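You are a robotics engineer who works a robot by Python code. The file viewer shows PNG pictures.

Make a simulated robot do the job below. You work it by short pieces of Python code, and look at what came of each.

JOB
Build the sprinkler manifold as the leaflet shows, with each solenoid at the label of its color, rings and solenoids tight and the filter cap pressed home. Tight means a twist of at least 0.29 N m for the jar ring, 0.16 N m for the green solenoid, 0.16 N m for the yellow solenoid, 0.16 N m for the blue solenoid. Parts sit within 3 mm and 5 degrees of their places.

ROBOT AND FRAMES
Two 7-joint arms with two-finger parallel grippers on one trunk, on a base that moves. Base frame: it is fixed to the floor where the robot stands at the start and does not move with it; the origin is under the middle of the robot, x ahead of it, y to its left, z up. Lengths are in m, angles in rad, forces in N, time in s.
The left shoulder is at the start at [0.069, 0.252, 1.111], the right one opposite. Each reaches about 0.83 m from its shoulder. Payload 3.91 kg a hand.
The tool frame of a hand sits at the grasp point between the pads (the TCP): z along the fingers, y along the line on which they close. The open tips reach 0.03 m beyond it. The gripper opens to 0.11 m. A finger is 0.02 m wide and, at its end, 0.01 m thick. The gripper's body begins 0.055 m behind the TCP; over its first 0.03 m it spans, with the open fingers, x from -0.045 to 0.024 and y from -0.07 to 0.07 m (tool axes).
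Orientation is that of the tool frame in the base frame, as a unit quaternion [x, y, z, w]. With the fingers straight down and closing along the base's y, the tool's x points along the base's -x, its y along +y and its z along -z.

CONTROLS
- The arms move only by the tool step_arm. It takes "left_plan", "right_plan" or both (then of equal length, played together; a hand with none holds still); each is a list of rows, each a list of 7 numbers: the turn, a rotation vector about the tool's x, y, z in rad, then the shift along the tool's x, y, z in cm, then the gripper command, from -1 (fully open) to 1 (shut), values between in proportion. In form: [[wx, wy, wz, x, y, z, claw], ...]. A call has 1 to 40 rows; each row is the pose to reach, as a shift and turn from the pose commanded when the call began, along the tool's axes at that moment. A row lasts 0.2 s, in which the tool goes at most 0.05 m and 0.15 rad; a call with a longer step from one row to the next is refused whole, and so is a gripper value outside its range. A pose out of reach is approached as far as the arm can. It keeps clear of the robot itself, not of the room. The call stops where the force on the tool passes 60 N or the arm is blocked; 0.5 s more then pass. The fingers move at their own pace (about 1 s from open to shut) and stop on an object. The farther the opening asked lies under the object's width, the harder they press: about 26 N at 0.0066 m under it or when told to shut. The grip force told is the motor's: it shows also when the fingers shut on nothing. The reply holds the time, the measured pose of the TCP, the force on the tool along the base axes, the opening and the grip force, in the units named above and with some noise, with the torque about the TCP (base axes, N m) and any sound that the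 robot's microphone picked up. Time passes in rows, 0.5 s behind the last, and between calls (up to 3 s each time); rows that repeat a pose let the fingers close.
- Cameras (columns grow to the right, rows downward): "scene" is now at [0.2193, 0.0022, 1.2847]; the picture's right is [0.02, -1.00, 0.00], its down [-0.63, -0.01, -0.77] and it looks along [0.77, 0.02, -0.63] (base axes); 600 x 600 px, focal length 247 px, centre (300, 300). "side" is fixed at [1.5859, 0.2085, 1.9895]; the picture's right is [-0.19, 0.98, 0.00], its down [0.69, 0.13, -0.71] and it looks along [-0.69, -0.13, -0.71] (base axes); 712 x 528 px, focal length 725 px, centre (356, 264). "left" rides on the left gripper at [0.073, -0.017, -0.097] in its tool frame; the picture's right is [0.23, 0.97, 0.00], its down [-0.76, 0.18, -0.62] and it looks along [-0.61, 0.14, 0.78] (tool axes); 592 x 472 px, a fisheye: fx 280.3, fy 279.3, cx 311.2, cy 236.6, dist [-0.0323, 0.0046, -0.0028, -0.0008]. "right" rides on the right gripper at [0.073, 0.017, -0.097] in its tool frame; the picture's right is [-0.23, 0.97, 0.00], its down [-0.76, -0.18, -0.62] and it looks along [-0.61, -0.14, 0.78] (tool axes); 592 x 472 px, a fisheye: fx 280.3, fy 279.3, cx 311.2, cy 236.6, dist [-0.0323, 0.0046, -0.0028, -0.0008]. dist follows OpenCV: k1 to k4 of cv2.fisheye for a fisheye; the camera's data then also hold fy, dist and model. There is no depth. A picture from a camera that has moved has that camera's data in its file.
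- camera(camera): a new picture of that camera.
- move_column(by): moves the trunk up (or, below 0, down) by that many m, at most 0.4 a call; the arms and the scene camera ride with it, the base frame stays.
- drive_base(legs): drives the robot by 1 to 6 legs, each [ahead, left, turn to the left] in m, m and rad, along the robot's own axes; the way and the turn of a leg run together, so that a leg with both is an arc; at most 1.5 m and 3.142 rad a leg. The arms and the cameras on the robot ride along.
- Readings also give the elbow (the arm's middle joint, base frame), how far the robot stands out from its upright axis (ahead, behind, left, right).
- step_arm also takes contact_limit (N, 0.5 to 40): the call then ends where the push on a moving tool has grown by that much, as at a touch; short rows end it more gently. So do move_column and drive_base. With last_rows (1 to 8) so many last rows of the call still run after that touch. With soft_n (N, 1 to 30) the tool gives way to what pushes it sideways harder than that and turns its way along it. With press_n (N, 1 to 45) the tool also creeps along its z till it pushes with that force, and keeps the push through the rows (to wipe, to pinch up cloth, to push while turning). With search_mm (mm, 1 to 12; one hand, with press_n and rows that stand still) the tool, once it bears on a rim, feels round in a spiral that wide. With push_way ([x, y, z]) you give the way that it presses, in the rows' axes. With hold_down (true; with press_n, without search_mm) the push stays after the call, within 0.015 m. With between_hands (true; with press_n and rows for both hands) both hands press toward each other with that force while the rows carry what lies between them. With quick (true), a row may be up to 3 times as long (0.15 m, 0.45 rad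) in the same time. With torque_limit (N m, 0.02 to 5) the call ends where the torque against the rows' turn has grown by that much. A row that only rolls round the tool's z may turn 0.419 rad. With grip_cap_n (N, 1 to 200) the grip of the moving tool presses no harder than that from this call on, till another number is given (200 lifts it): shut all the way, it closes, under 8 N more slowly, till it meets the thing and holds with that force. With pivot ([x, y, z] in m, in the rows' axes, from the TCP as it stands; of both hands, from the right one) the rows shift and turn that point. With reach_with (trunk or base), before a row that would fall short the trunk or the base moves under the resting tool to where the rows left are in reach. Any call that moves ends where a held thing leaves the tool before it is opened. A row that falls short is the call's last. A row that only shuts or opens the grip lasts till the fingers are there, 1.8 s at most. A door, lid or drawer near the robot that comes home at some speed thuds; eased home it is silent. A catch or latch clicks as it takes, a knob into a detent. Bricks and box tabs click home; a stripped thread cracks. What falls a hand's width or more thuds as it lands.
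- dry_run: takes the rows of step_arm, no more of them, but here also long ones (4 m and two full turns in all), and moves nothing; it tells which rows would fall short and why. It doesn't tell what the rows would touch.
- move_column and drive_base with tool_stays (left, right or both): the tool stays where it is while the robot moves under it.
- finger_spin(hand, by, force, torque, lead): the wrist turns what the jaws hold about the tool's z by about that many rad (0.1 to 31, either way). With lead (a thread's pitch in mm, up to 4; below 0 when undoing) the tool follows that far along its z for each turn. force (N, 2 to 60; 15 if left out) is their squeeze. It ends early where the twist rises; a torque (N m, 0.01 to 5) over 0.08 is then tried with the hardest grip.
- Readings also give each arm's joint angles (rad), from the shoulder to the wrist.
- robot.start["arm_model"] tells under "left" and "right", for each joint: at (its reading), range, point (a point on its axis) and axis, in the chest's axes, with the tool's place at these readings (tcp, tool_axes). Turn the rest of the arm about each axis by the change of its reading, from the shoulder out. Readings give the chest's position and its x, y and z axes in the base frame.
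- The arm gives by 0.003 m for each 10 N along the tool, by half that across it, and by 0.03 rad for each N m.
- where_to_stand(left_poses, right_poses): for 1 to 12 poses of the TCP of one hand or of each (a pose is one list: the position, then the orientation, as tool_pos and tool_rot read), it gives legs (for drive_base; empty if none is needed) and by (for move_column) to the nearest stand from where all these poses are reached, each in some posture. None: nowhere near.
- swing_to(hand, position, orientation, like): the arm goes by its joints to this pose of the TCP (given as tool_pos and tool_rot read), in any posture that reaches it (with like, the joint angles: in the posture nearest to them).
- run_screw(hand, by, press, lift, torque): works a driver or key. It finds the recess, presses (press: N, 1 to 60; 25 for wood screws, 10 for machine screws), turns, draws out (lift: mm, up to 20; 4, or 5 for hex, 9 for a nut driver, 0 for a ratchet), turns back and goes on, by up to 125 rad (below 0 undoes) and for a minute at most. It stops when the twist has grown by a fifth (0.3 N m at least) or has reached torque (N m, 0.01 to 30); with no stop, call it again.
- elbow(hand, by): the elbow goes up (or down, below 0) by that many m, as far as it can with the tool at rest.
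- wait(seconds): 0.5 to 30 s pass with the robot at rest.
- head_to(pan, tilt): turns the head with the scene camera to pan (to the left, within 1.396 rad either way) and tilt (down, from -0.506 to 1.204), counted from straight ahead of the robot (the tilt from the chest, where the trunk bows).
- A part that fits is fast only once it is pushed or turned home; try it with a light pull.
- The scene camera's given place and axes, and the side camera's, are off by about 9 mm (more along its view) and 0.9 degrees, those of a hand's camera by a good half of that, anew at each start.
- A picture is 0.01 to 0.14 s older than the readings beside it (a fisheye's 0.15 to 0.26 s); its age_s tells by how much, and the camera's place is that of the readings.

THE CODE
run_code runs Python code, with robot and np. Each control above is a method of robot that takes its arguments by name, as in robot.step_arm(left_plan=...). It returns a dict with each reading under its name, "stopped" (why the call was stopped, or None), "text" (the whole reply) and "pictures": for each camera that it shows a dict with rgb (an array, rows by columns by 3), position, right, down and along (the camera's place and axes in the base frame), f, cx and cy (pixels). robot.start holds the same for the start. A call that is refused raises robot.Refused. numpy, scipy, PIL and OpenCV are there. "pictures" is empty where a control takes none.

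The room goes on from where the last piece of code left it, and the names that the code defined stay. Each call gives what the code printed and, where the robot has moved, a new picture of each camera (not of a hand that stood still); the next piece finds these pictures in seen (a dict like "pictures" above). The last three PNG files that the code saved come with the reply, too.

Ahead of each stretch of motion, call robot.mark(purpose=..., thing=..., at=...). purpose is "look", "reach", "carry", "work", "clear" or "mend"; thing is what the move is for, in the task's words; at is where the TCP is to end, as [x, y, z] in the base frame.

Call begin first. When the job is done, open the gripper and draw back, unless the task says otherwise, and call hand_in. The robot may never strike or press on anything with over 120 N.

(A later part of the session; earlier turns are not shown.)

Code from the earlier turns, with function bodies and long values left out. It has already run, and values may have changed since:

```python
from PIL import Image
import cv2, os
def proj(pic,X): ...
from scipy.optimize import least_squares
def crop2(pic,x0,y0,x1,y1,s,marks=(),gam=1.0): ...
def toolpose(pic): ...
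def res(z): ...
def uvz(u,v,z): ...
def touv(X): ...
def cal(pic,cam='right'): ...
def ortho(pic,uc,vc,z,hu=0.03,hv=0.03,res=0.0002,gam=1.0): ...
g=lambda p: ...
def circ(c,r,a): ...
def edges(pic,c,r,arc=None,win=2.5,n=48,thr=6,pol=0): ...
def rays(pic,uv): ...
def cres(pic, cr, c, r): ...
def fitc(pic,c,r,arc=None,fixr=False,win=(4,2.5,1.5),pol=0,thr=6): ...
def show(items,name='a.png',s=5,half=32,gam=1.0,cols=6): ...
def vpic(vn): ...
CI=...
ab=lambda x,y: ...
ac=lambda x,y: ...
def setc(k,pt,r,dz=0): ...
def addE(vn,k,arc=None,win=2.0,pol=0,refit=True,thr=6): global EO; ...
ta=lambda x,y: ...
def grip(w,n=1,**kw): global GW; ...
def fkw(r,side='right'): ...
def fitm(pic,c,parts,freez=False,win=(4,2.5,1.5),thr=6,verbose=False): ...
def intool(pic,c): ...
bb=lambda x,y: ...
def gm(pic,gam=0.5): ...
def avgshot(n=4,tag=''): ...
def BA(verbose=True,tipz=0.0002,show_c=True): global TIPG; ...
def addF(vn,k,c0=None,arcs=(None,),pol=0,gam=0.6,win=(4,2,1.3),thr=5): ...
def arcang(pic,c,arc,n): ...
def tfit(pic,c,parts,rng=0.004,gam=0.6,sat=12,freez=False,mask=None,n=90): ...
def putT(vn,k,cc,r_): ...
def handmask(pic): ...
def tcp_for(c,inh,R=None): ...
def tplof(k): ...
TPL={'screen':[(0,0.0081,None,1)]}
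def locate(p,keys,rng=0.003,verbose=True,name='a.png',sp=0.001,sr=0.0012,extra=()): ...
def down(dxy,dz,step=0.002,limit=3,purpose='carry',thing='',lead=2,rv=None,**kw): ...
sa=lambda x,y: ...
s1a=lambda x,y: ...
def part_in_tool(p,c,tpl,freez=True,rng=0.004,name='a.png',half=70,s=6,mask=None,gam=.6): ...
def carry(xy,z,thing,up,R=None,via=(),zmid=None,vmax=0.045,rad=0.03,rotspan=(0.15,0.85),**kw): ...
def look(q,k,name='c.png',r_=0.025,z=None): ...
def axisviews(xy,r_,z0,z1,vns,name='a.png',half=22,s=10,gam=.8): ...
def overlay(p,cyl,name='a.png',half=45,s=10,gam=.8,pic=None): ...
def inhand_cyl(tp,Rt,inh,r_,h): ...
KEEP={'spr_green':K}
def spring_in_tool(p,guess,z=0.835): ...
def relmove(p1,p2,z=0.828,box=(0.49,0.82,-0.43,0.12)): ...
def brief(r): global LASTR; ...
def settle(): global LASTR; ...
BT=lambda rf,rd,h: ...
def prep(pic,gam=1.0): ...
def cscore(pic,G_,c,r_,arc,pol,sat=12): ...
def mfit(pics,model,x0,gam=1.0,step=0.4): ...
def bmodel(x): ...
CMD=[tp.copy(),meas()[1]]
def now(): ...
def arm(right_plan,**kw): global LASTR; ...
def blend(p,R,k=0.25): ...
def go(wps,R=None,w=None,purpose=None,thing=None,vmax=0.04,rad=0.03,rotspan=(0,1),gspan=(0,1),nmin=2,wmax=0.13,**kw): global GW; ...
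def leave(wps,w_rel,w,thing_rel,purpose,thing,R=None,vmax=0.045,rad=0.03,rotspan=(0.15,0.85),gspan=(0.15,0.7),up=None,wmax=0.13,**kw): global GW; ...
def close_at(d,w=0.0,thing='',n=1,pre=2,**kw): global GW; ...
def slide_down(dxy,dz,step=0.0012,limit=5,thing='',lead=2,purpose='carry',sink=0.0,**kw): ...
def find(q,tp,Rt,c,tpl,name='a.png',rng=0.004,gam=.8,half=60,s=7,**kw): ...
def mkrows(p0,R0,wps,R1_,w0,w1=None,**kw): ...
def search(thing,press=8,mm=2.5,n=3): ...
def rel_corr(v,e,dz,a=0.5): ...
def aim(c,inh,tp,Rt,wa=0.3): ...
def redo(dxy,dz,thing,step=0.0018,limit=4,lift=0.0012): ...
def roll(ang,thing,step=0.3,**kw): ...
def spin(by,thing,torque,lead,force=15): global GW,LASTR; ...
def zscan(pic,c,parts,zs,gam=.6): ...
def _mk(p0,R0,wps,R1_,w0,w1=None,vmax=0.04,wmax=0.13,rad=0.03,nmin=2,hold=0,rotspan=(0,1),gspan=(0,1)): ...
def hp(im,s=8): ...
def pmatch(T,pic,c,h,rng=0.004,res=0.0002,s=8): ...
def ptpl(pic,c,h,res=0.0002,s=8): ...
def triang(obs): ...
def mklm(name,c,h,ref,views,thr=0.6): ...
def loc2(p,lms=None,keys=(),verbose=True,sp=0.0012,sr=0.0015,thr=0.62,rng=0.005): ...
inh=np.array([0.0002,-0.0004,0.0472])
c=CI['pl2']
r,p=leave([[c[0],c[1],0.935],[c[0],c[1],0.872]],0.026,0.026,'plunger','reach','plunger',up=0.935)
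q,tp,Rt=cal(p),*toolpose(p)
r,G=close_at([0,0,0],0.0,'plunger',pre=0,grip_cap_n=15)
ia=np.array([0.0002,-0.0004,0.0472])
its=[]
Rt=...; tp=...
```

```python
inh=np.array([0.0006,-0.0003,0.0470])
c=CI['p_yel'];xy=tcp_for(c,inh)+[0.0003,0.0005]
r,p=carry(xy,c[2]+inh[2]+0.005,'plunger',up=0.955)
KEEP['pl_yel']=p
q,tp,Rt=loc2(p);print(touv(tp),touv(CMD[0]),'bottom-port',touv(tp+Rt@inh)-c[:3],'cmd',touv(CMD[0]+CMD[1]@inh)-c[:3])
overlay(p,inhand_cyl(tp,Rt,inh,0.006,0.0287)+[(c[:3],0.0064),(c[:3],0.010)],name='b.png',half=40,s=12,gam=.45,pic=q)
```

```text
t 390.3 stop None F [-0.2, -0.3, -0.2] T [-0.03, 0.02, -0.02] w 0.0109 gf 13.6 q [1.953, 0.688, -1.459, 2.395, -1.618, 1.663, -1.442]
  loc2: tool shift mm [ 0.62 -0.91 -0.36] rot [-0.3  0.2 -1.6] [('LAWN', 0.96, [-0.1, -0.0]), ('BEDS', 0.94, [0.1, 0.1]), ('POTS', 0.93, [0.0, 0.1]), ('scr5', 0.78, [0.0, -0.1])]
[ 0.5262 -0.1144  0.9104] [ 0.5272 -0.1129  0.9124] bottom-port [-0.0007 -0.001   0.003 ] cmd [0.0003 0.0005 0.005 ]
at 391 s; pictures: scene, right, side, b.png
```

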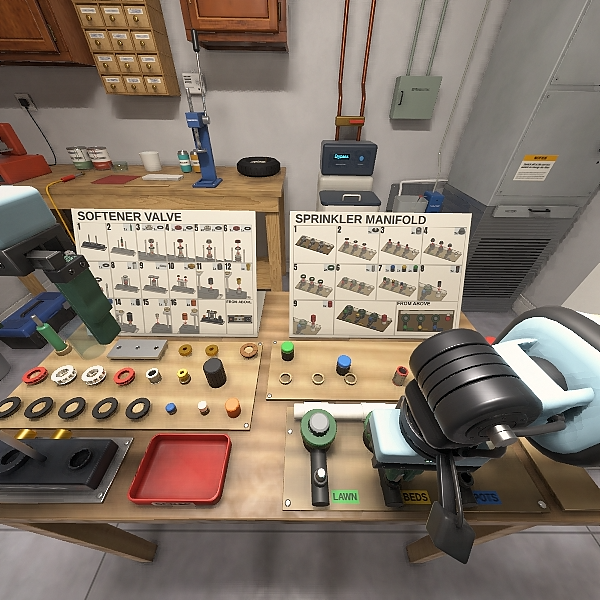

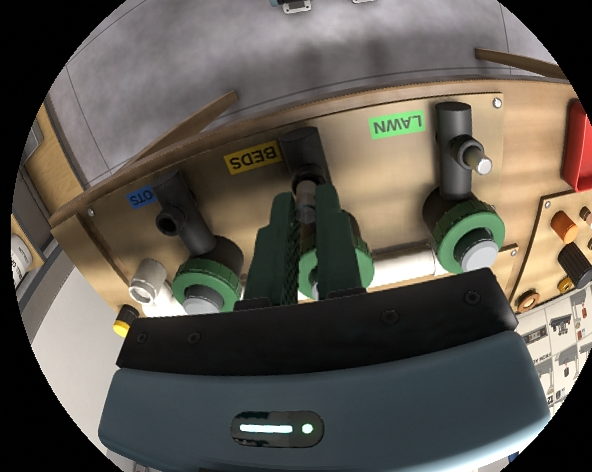

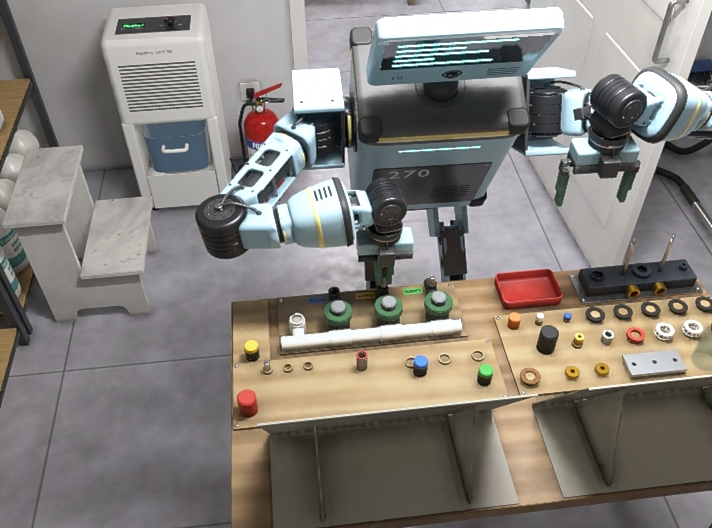

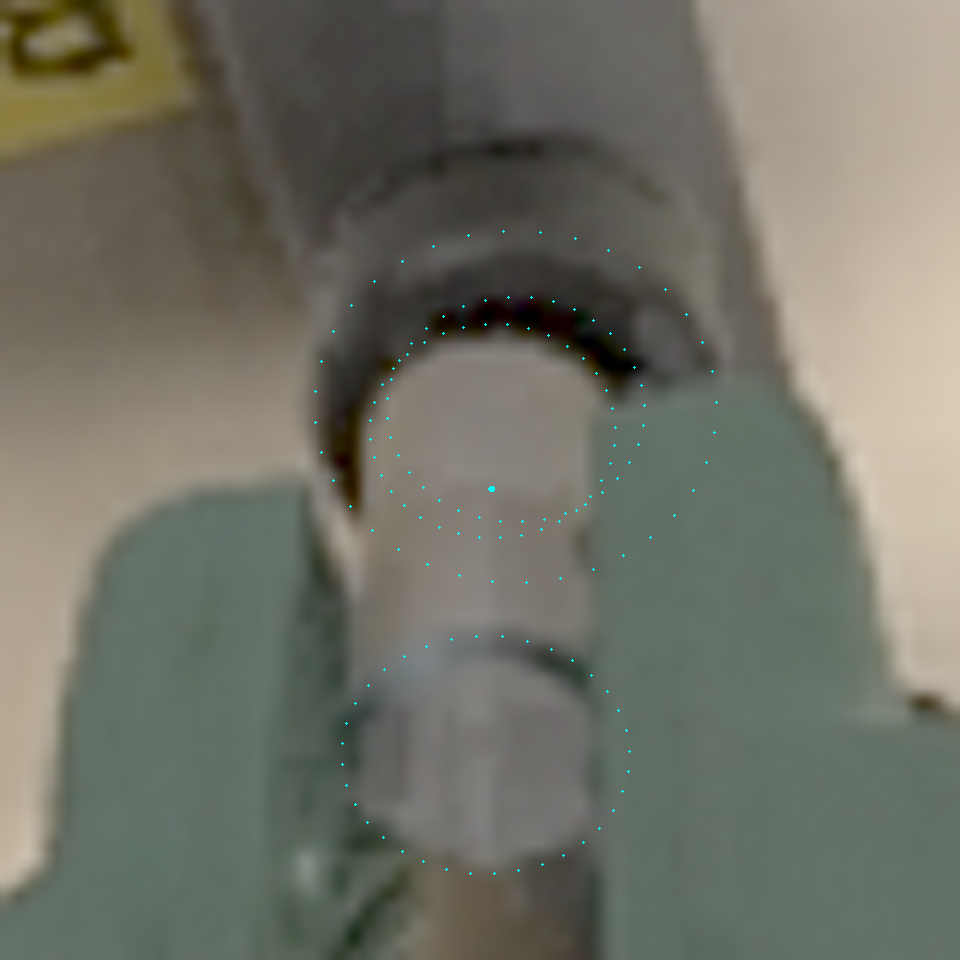

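```python
r,p=slide_down([0.0003,0.0009],0.0185,step=0.0016,limit=3.5,thing='plunger',lead=2,sink=0.001)
q,tp,Rt=loc2(p);print(touv(tp),touv(CMD[0]),'bottom-port',touv(tp+Rt@inh)-c[:3],'cmd',touv(CMD[0]+CMD[1]@inh)-c[:3])
overlay(p,inhand_cyl(tp,Rt,inh,0.006,0.0287)+[(c[:3],0.0064),(c[:3],0.010)],name='b.png',half=40,s=12,gam=.45,pic=q)
```

```text
t 394.0 stop stopped in row 13 (right hand): the force on the tool changed by as mu F [0.3, -0.6, 1.0] T [-0.03, 0.0, 0.01] w 0.0109 gf 12.9 q [1.923, 0.684, -1.484, 2.386, -1.667, 1.651, -1.449]
  loc2: tool shift mm [ 0.22 -1.26 -2.29] rot [ 0.2  0.7 -1. ] [('LAWN', 0.95, [-0.3, -0.1]), ('BEDS', 0.95, [0.0, 0.1]), ('POTS', 0.93, [0.2, 0.0]), ('scr5', 0.74, [0.1, -0.1])]
[ 0.5276 -0.1128  0.8962] [ 0.5275 -0.112   0.8971] bottom-port [ 0.0008  0.0006 -0.0112] cmd [ 0.0006  0.0014 -0.0103]
at 394 s; pictures: scene, right, side, b.png
```

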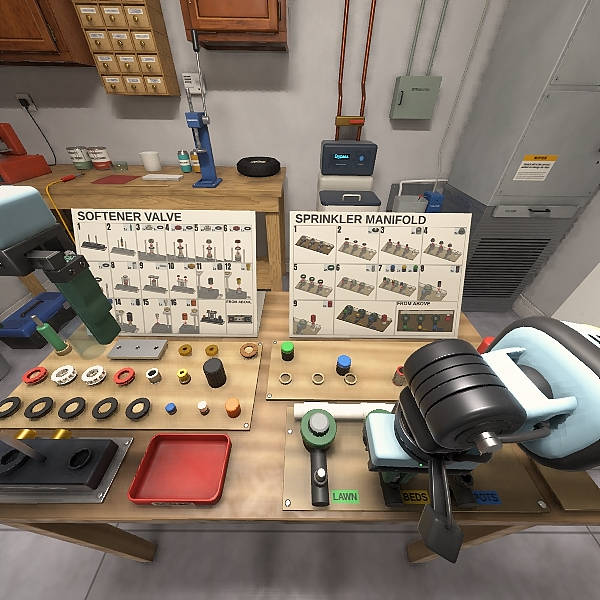

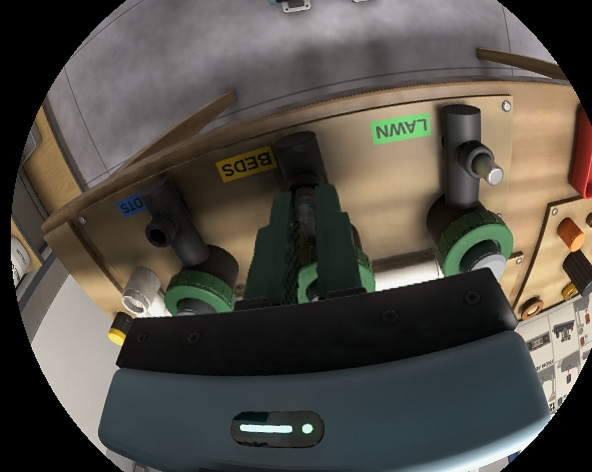

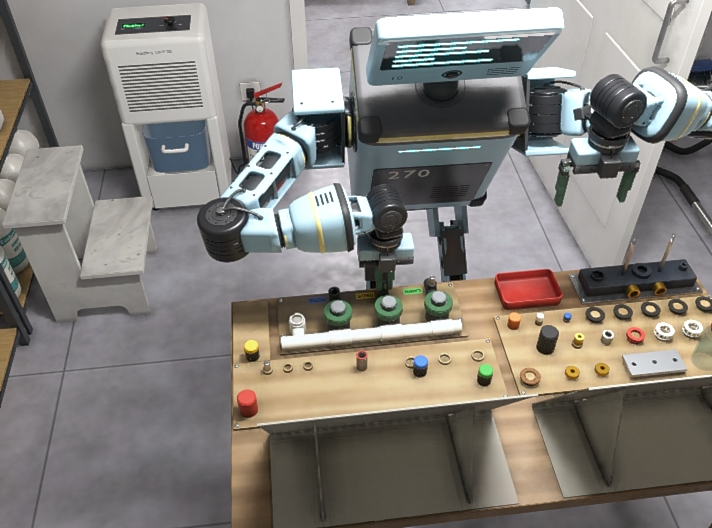

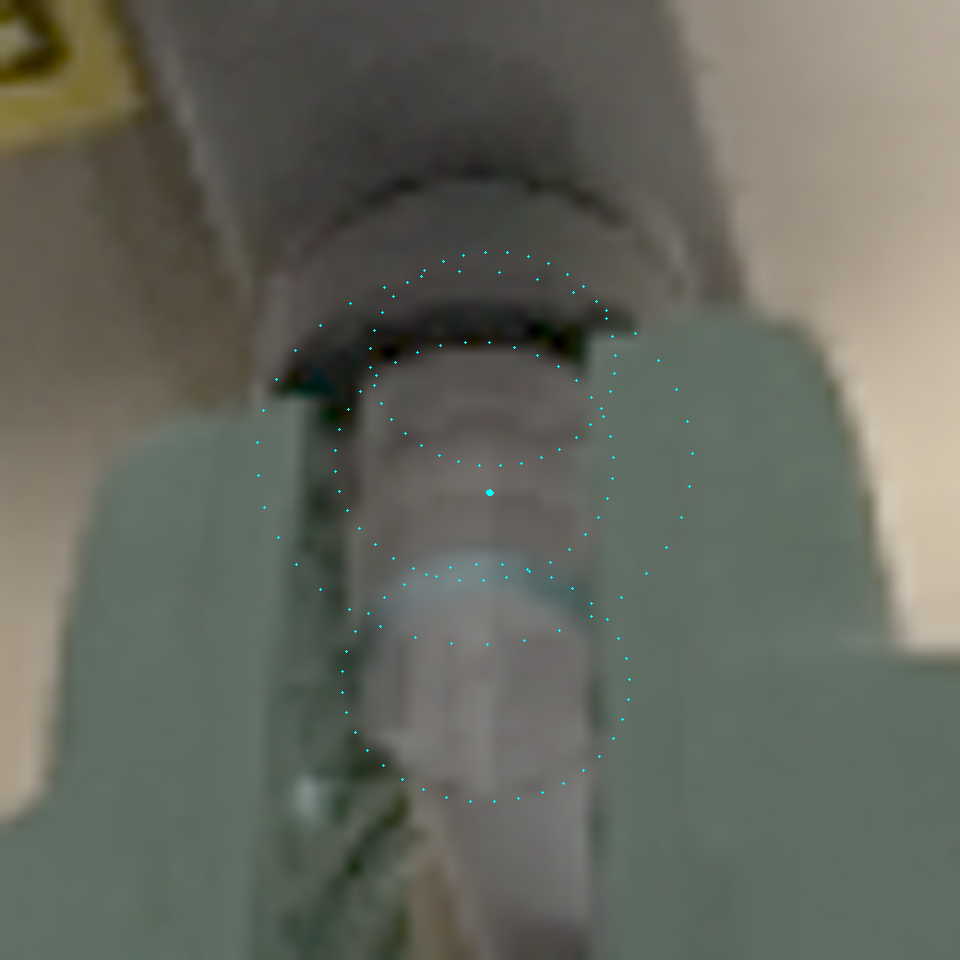

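```python
c=CI['pl3']
r,p=leave([[c[0],c[1],0.935],[c[0],c[1],0.872]],0.026,0.026,'plunger','reach','plunger',up=0.935)
KEEP['pl3']=p
q,tp,Rt=cal(p),*toolpose(p)
cc,v=find(q,tp,Rt,c[:3],TPL['pl3'],half=40,s=10)
print(touv(tp),touv(CMD[0]))
```

```text
t 394.5 stop None F [0.7, 0.3, -0.2] T [0.0, 0.03, 0.0] w 0.0258 gf 0.0 q [1.923, 0.684, -1.484, 2.386, -1.667, 1.651, -1.449]
t 397.4 stop None F [-0.1, -0.3, 0.2] T [-0.01, -0.06, -0.02] w 0.0258 gf 0.1 q [1.869, 1.112, -1.428, 1.738, -1.67, 1.539, -2.522]
   part [ 0.6994 -0.3654  0.8532] in tool mm [-0.65 -0.93 19.93] score 1.12
[ 0.6988 -0.3645  0.8731] [ 0.698  -0.3642  0.872 ]
at 398 s; pictures: scene, right, side, a.png
```

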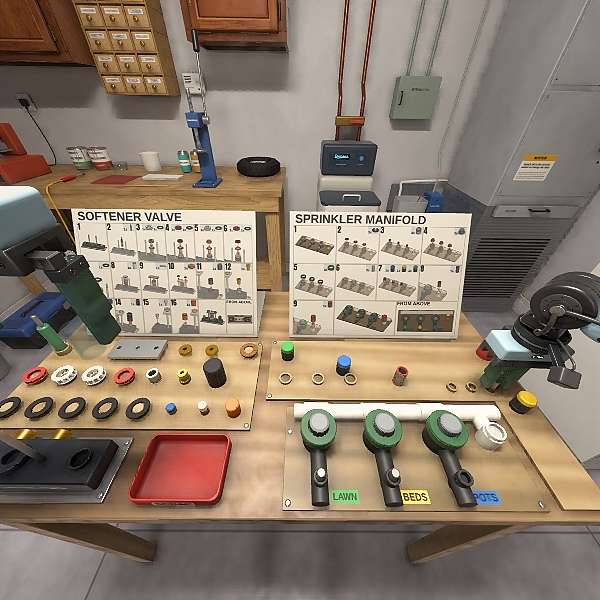

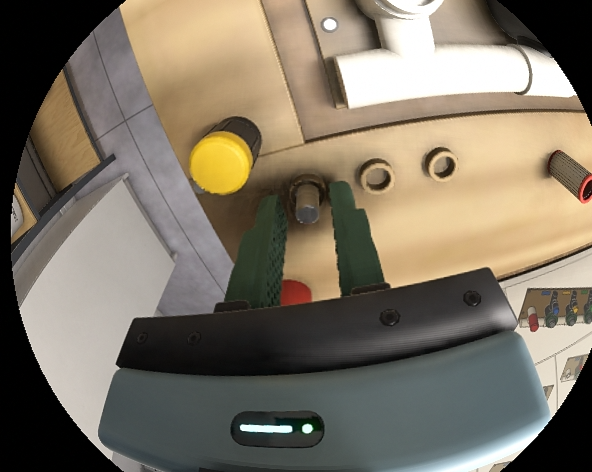

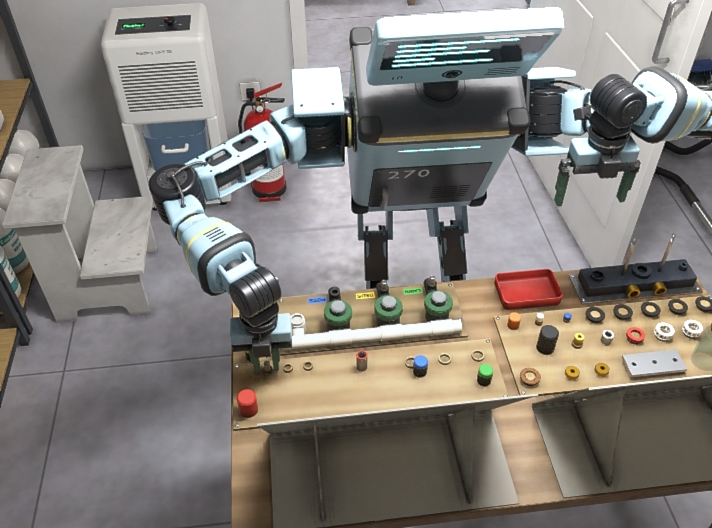

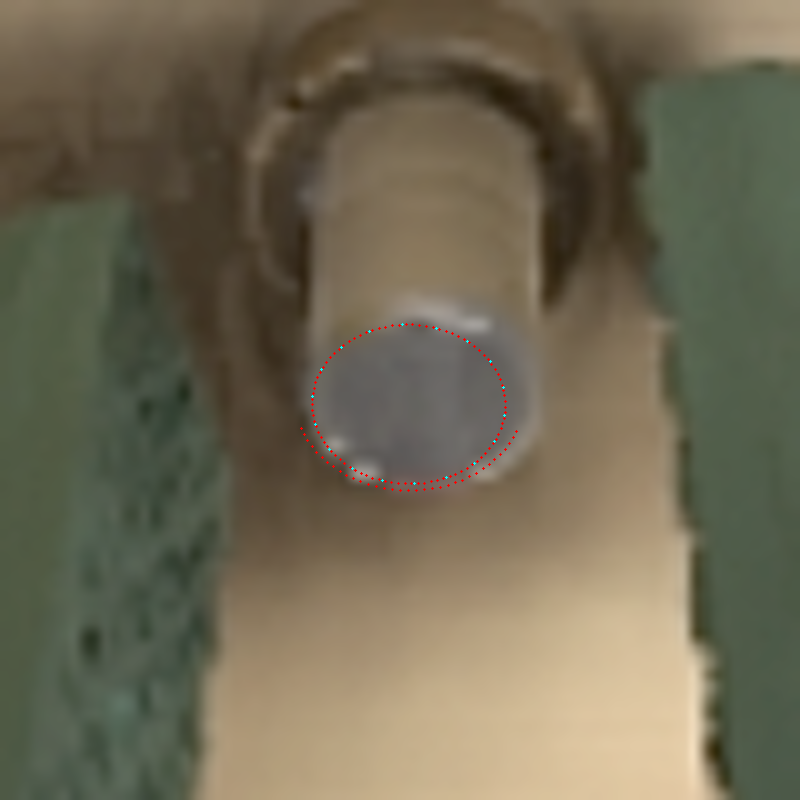

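```python
r,G=close_at([0,0,0],0.0,'plunger',pre=0,grip_cap_n=15)
assert 0.009<r['right_grip_width']<0.013
inh=np.array([0.0008,-0.0003,0.0473])
c=CI['p_blue'];xy=tcp_for(c,inh)+[0.0002,0.0009]
r,p=carry(xy,c[2]+inh[2]+0.006,'plunger',up=0.955)
KEEP['pl_blue']=p
q,tp,Rt=loc2(p);print(touv(tp),touv(CMD[0]),'bottom-port',touv(tp+Rt@inh)-c[:3],'cmd',touv(CMD[0]+CMD[1]@inh)-c[:3])
overlay(p,inhand_cyl(tp,Rt,inh,0.006,0.0287)+[(c[:3],0.0064),(c[:3],0.010)],name='b.png',half=40,s=12,gam=.45,pic=q)
```

```text
t 399.2 stop None F [0.5, -0.6, 0.4] T [0.0, 0.01, -0.01] w 0.0105 gf 13.0 q [1.871, 1.114, -1.428, 1.74, -1.67, 1.539, -2.52]
t 401.9 stop None F [-0.3, 0.1, -0.2] T [0.0, -0.03, 0.03] w 0.0105 gf 13.5 q [1.923, 1.075, -1.398, 2.473, -1.597, 1.649, -1.752]
  loc2: tool shift mm [ 1.92  0.02 -0.47] rot [-0.2  0.4  0.5] [('LAWN', 0.92, [-0.2, -0.1]), ('BEDS', 0.95, [-0.1, 0.0]), ('POTS', 0.96, [0.1, -0.0]), ('scr5', 0.72, [0.3, 0.1])]
[ 0.5298 -0.2164  0.9118] [ 0.5306 -0.2172  0.9139] bottom-port [-0.0006  0.0017  0.0039] cmd [0.0002 0.0009 0.006 ]
at 402 s; pictures: scene, right, side, b.png
```

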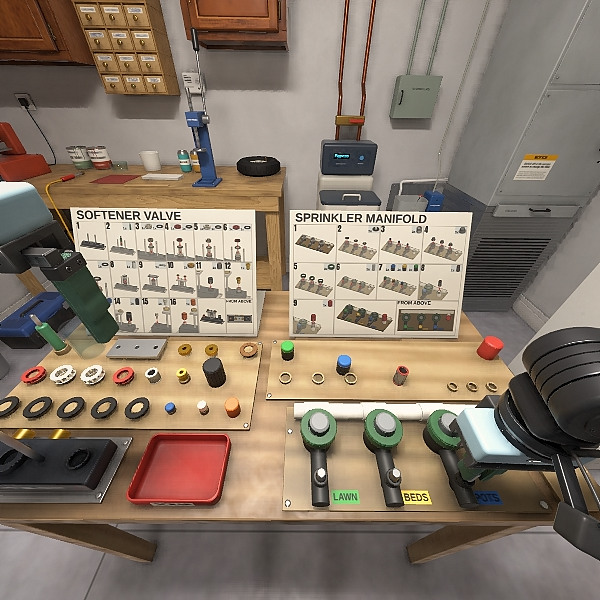

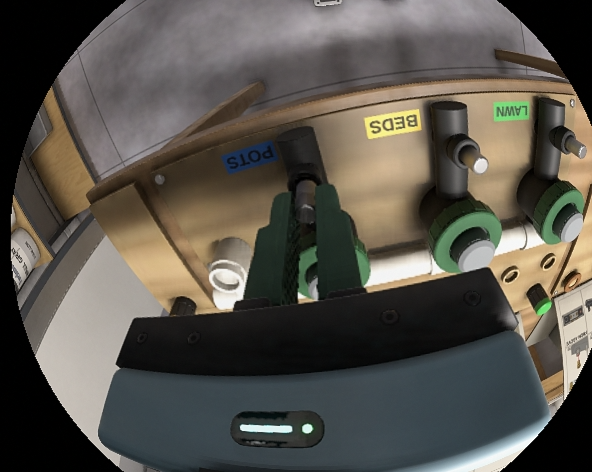

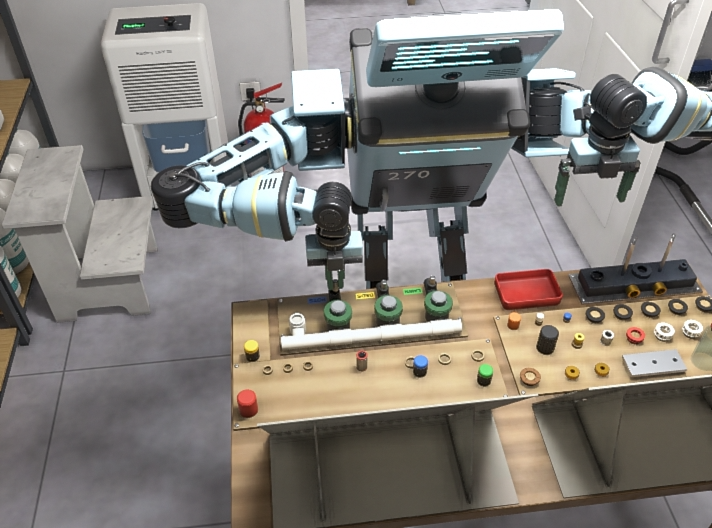

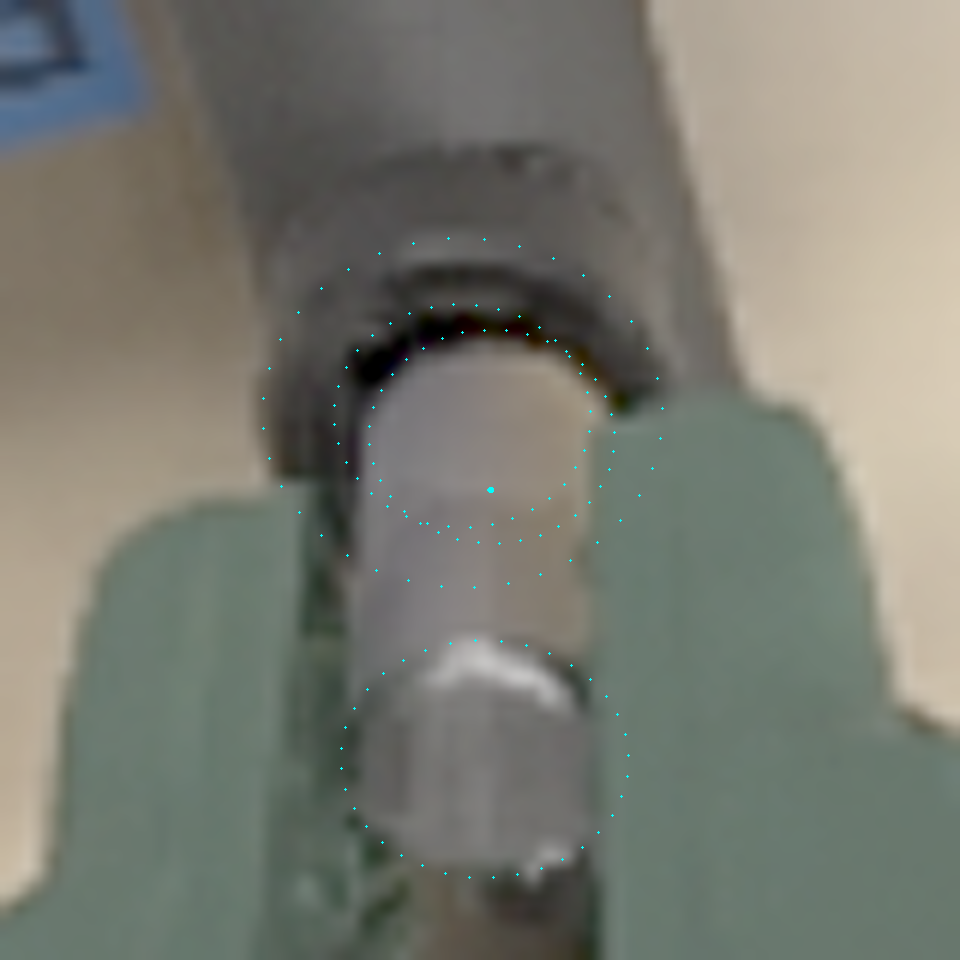

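```python
r,p=slide_down([0.0002,-0.0009],0.0195,step=0.0016,limit=3.5,thing='plunger',lead=2,sink=0.002)
q,tp,Rt=loc2(p);print(touv(tp),touv(CMD[0]),'bottom-port',touv(tp+Rt@inh)-c[:3],'cmd',touv(CMD[0]+CMD[1]@inh)-c[:3])
overlay(p,inhand_cyl(tp,Rt,inh,0.006,0.0287)+[(c[:3],0.0064),(c[:3],0.010)],name='b.png',half=40,s=12,gam=.45,pic=q)
```

```text
t 405.7 stop stopped in row 13 (right hand): the force on the tool changed by as mu F [0.2, -1.2, 1.0] T [-0.04, 0.01, -0.01] w 0.0105 gf 13.6 q [1.895, 1.086, -1.44, 2.466, -1.655, 1.616, -1.768]
  loc2: tool shift mm [ 1.02 -1.4  -0.94] rot [-0.3 -0.1 -1. ] [('LAWN', 0.93, [-0.1, -0.1]), ('BEDS', 0.94, [-0.0, 0.0]), ('POTS', 0.97, [0.0, 0.1])]
[ 0.5308 -0.2185  0.896 ] [ 0.5308 -0.2181  0.8966] bottom-port [ 0.0006 -0.0004 -0.0119] cmd [ 0.0004  0.     -0.0113]
at 406 s; pictures: scene, right, side, b.png
```

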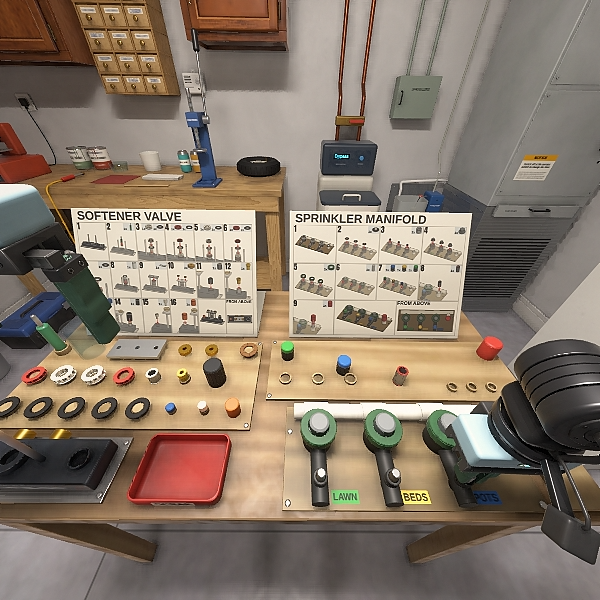

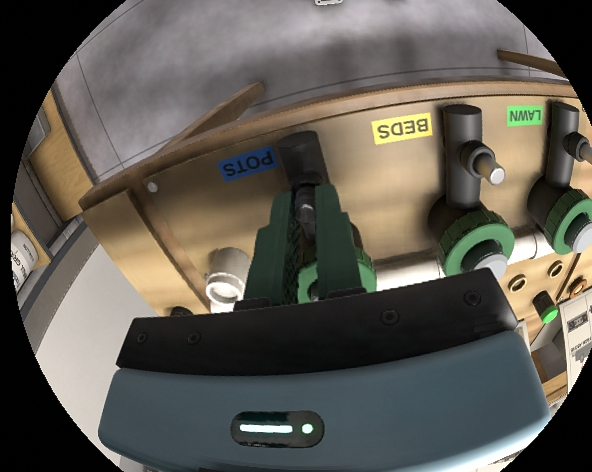

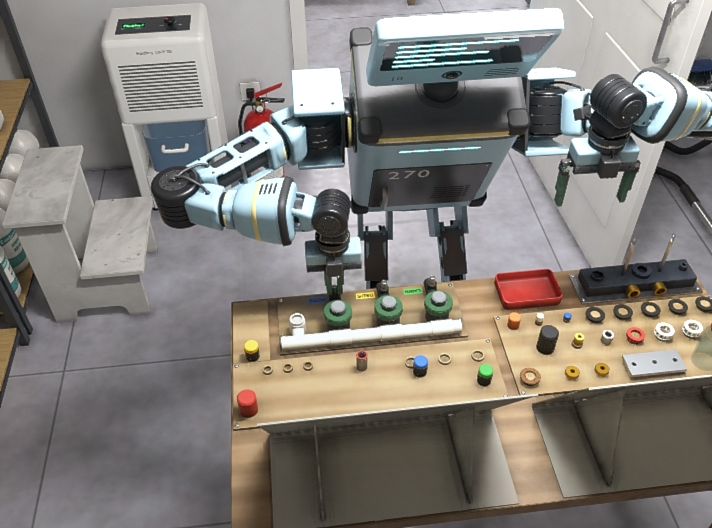

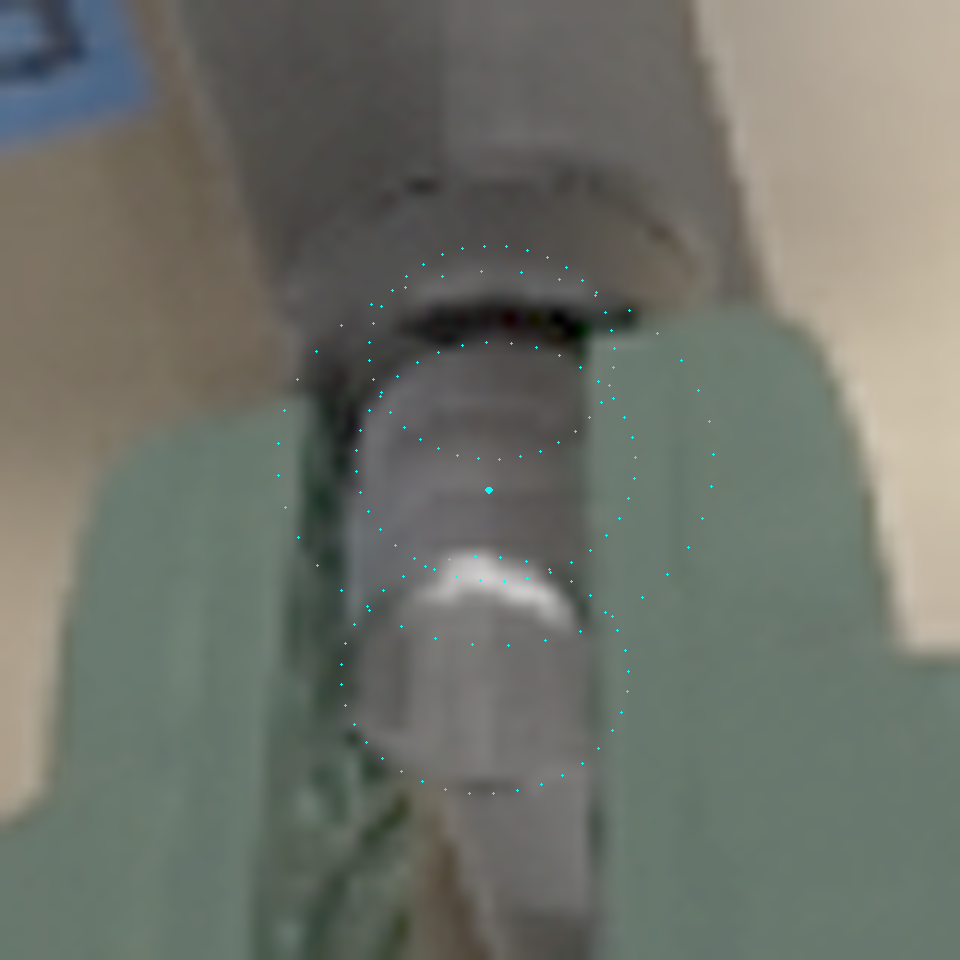

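```python
its=[]
for k in ['pl3','pl2','pl1','r2','s3']:
    pic=cal(KEEP[k]);c=CI['soly'][:3];px=proj(pic,uvz(*c))[0];print(k,px,touv(pic['position']))
    its.append((pic,[([c[0],c[1],0.845],0.0001),(c,0.0138),([c[0],c[1],0.8245],0.0138)],None))
show(its[:3],name='a.png',half=55,s=5,gam=.5)
ps=[robot.camera(camera='scene')['pictures']['scene'] for i in range(8)];S=dict(ps[-1]);S['rgb']=np.mean([x['rgb'] for x in ps],0).round().astype(np.uint8)
Image.fromarray(crop2(S,285,205,480,345,7)).save('b.png')
print(robot.start['arm_model']['right'])
```

```text
pl3 [214.1436 164.5422] [ 0.6223 -0.3451  0.9712]
pl2 [149.7901 190.4769] [ 0.6203 -0.3062  0.97  ]
pl1 [103.9562 210.0295] [ 0.6194 -0.2643  0.971 ]
r2 [ 10.6418 128.4087] [ 0.7041 -0.2228  0.96  ]
s3 [249.2028  73.1088] [ 0.656  -0.3737  0.9663]
{'at': [2.17677, 0.58661, -1.11893, 1.99177, -1.26397, 1.98985, -1.64794], 'range': [[-1.15192, 2.96706], [-0.40143, 2.56563], [-2.56563, 2.56563], [0.03491, 2.51327], [-2.86234, 2.86234], [-2.00713, 2.00713], [-3.00197, 3.00197]], 'point': [[0.02, -0.182, 0.0], [0.02, -0.252, 0.0], [0.0883, -0.3073, 0.0474], [0.2526, -0.4137, 0.1772], [0.2602, -0.3302, 0.2366], [0.2324, -0.1401, 0.3186], [0.259, -0.1401, 0.2705]], 'axis': [[0.0, -1.0, 0.0], [0.5696, 0.0, -0.8219], [0.6845, -0.5535, 0.4744], [-0.7111, -0.3636, 0.6018], [-0.1332, 0.91, 0.3925], [-0.8729, 0.0799, -0.4813], [0.483, 0.0012, -0.8756]], 'slides': [False, False, False, False, False, False, False], 'tcp': [0.3242, -0.1399, 0.1522], 'tool_axes': [[-0.8756, 0.0028, -0.4829], [0.0018, 1.0, 0.0024], [0.483, 0.0012, -0.8756]]}
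at 406 s; pictures: a.png, b.png
```

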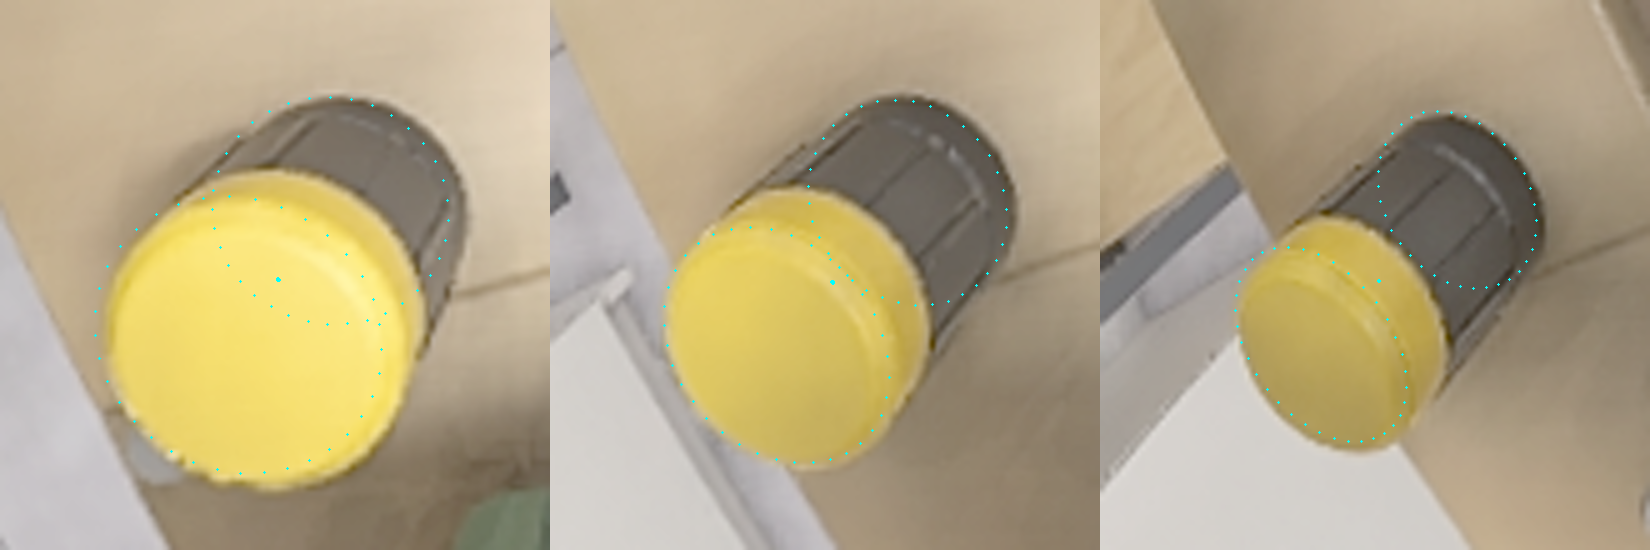

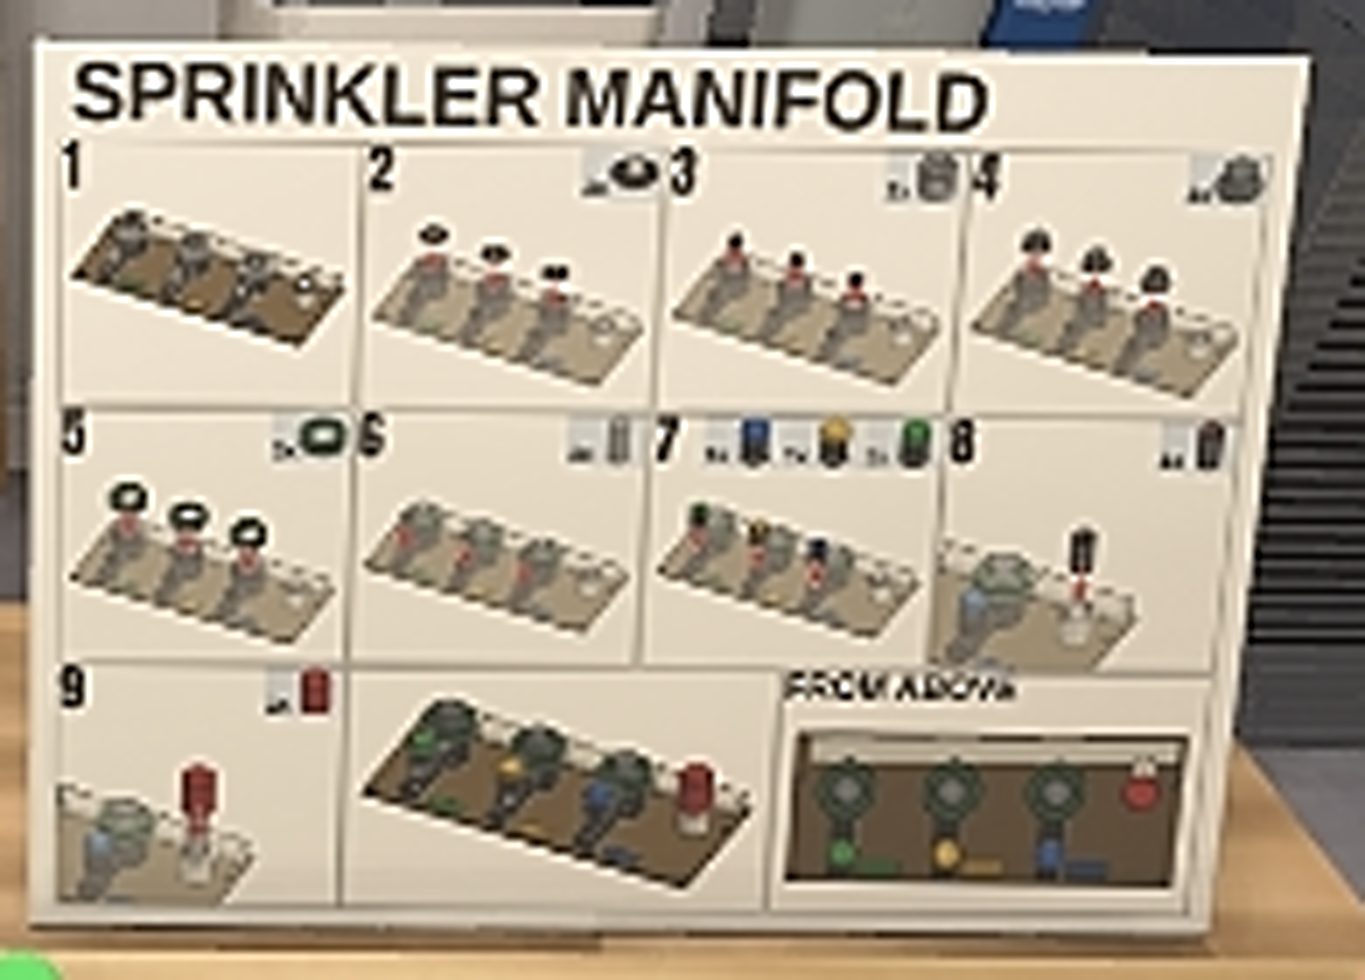

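```python
pics=[cal(KEEP[k]) for k in ['pl3','pl2','pl1','s3']]
def colmask(pic,col):
    a=pic['rgb'].astype(float)
    if col=='y': return (a[...,0]+a[...,1])/2-a[...,2]
    if col=='g': return a[...,1]-(a[...,0]+a[...,2])/2
    if col=='b': return a[...,2]-(a[...,0]+a[...,1])/2
    if col=='r': return a[...,0]-(a[...,1]+a[...,2])/2
def contour_of(pic,col,c,frac=0.5,half=60):
    m=colmask(pic,col)/(pic['rgb'].astype(float).mean(-1)+25);px=proj(pic,uvz(*c))[0];x0=int(max(px[0]-half,0));y0=int(max(px[1]-half,0));sub=m[y0:y0+2*half,x0:x0+2*half]
    big=cv2.resize(sub.astype(np.float32),None,fx=4,fy=4,interpolation=cv2.INTER_CUBIC);ci=(int((px[0]-x0+.5)*4),int((px[1]-y0+.5)*4));inside=np.median(big[ci[1]-12:ci[1]+12,ci[0]-12:ci[0]+12]);out=np.median(big)
    lab=cv2.connectedComponents((big>out+frac*(inside-out)).astype(np.uint8))[1];mm=(lab==lab[ci[1],ci[0]]).astype(np.uint8)
    cs=max(cv2.findContours(mm,cv2.RETR_EXTERNAL,cv2.CHAIN_APPROX_NONE)[0],key=len).reshape(-1,2)
    return (cs[::4]+.5)/4-.5+[x0,y0]
def hull_res(pic,rings,pts):
    P=np.vstack([proj(pic,circ(c,r_,np.linspace(0,6.283,120,endpoint=False))) for c,r_ in rings]).astype(np.float32)
    from scipy.spatial import ConvexHull
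    eq=ConvexHull(P).equations;return (pts@eq[:,:2].T+eq[:,2]).max(1)
cts=[contour_of(p_,'y',CI['soly'][:3]) for p_ in pics]
def model(x,i): 
    c=np.array([x[0]+x[5+3*i],x[1]+x[6+3*i],x[2]+x[7+3*i]]);return [(c,x[3]-0.001),(c-[0,0,0.001],x[3]),(c-[0,0,x[4]],x[3])]
s=least_squares(lambda x:np.r_[np.concatenate([hull_res(p_,model(x,i),cts[i])/0.5/np.sqrt(len(cts[i])/15) for i,p_ in enumerate(pics)]),x[5:]/0.0008],np.r_[0.6587,-0.3965,0.86,0.0138,0.008,np.zeros(3*len(pics))],loss='soft_l1',x_scale=1e-3)
print(np.round(s.x[:5],4),np.round(s.x[5:].reshape(-1,3)*1e3,2))
show([(p_,model(s.x,i)[1:]+[(model(s.x,i)[0][0]*[1,1,0]+[0,0,0.8245],s.x[3])],cts[i]) for i,p_ in enumerate(pics)],name='a.png',half=55,s=4,gam=.6)
```

```text
[ 0.6588 -0.3957  0.8614  0.0143  0.0077] [[ 0.89  0.17  0.63]
 [-0.1  -0.88 -0.72]
 [ 0.52 -0.38 -0.04]
 [-1.31  0.53  0.15]]
at 406 s; pictures: a.png
```

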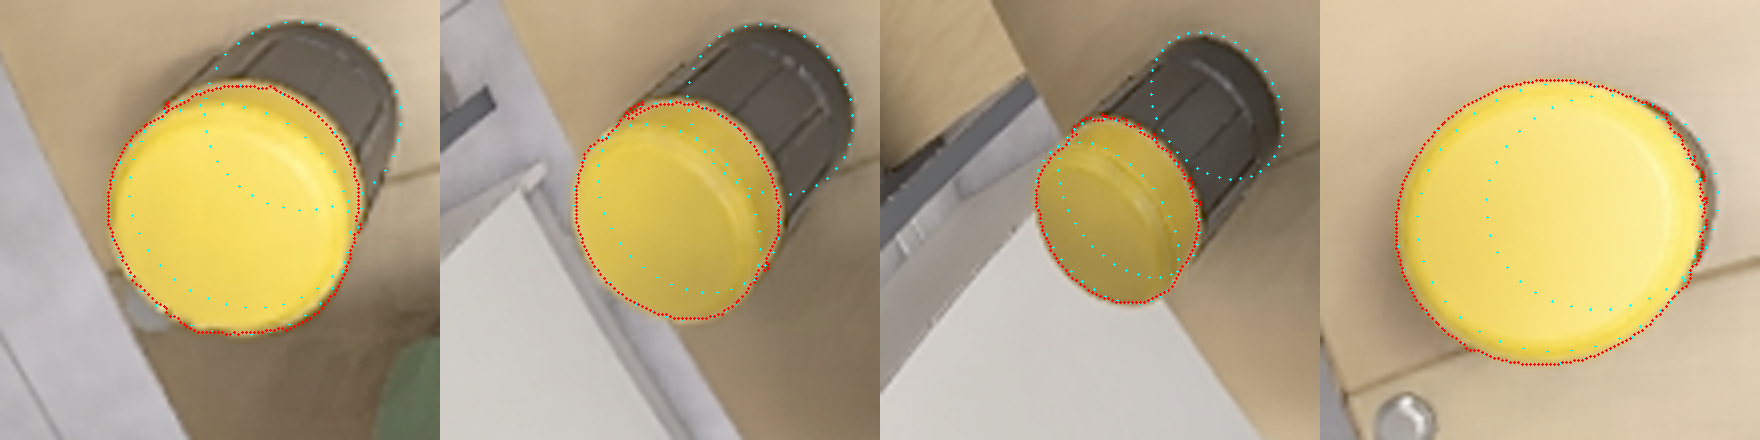

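```python
CI['soly']=np.array([0.6588,-0.3957,0.8612,0.0142]);c=CI['soly']
def solfit(q,col,c,mask=None,name='a.png',r_=0.0143,band=0.0077,freez=False):
    ct=contour_of(q,col,c[:3])
    def md(x):
        cc=np.array([x[0],x[1],c[2]+(x[2] if freez else 0)]);return [(cc,r_-0.001),(cc-[0,0,0.001],r_),(cc-[0,0,band],r_)]
    x=np.array([c[0],c[1],0.])
    for fs in (1.5,0.5):
        x=least_squares(lambda x:np.r_[hull_res(q,md(x),ct),x[2]*1e2],x,loss='cauchy',f_scale=fs,x_scale=1e-3).x
    if name: show([(q,md(x)[1:]+[(md(x)[0][0]-[0,0,0.0365],r_)],ct)],name=name,half=55,s=8,gam=.6)
    return md(x)[0][0]
r,p=leave([[c[0]-0.0007,c[1],0.935],[c[0]-0.0007,c[1],0.876]],0.026,0.044,'plunger','reach','yellow solenoid',up=0.935)
KEEP['soly']=p
q,tp,Rt=cal(p),*toolpose(p)
cc=solfit(q,'y',c);print(cc,np.round(Rt.T@(uvz(*cc)-tp)*1e3,2))
print(touv(tp),touv(CMD[0]))
```

```text
t 406.2 stop None F [-0.2, -0.7, 0.1] T [-0.03, 0.0, 0.02] w 0.026 gf 0.0 q [1.895, 1.084, -1.44, 2.466, -1.655, 1.616, -1.768]
t 408.6 stop None F [1.1, -1.3, 0.4] T [0.02, 0.03, 0.01] w 0.0438 gf 0.1 q [1.857, 1.264, -1.41, 1.854, -1.655, 1.534, -2.555]
[ 0.6586 -0.3943  0.8612] [ 0.55  3.12 14.84]
[ 0.6592 -0.3973  0.8761] [ 0.6581 -0.3957  0.876 ]
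at 409 s; pictures: scene, right, side, a.png
```

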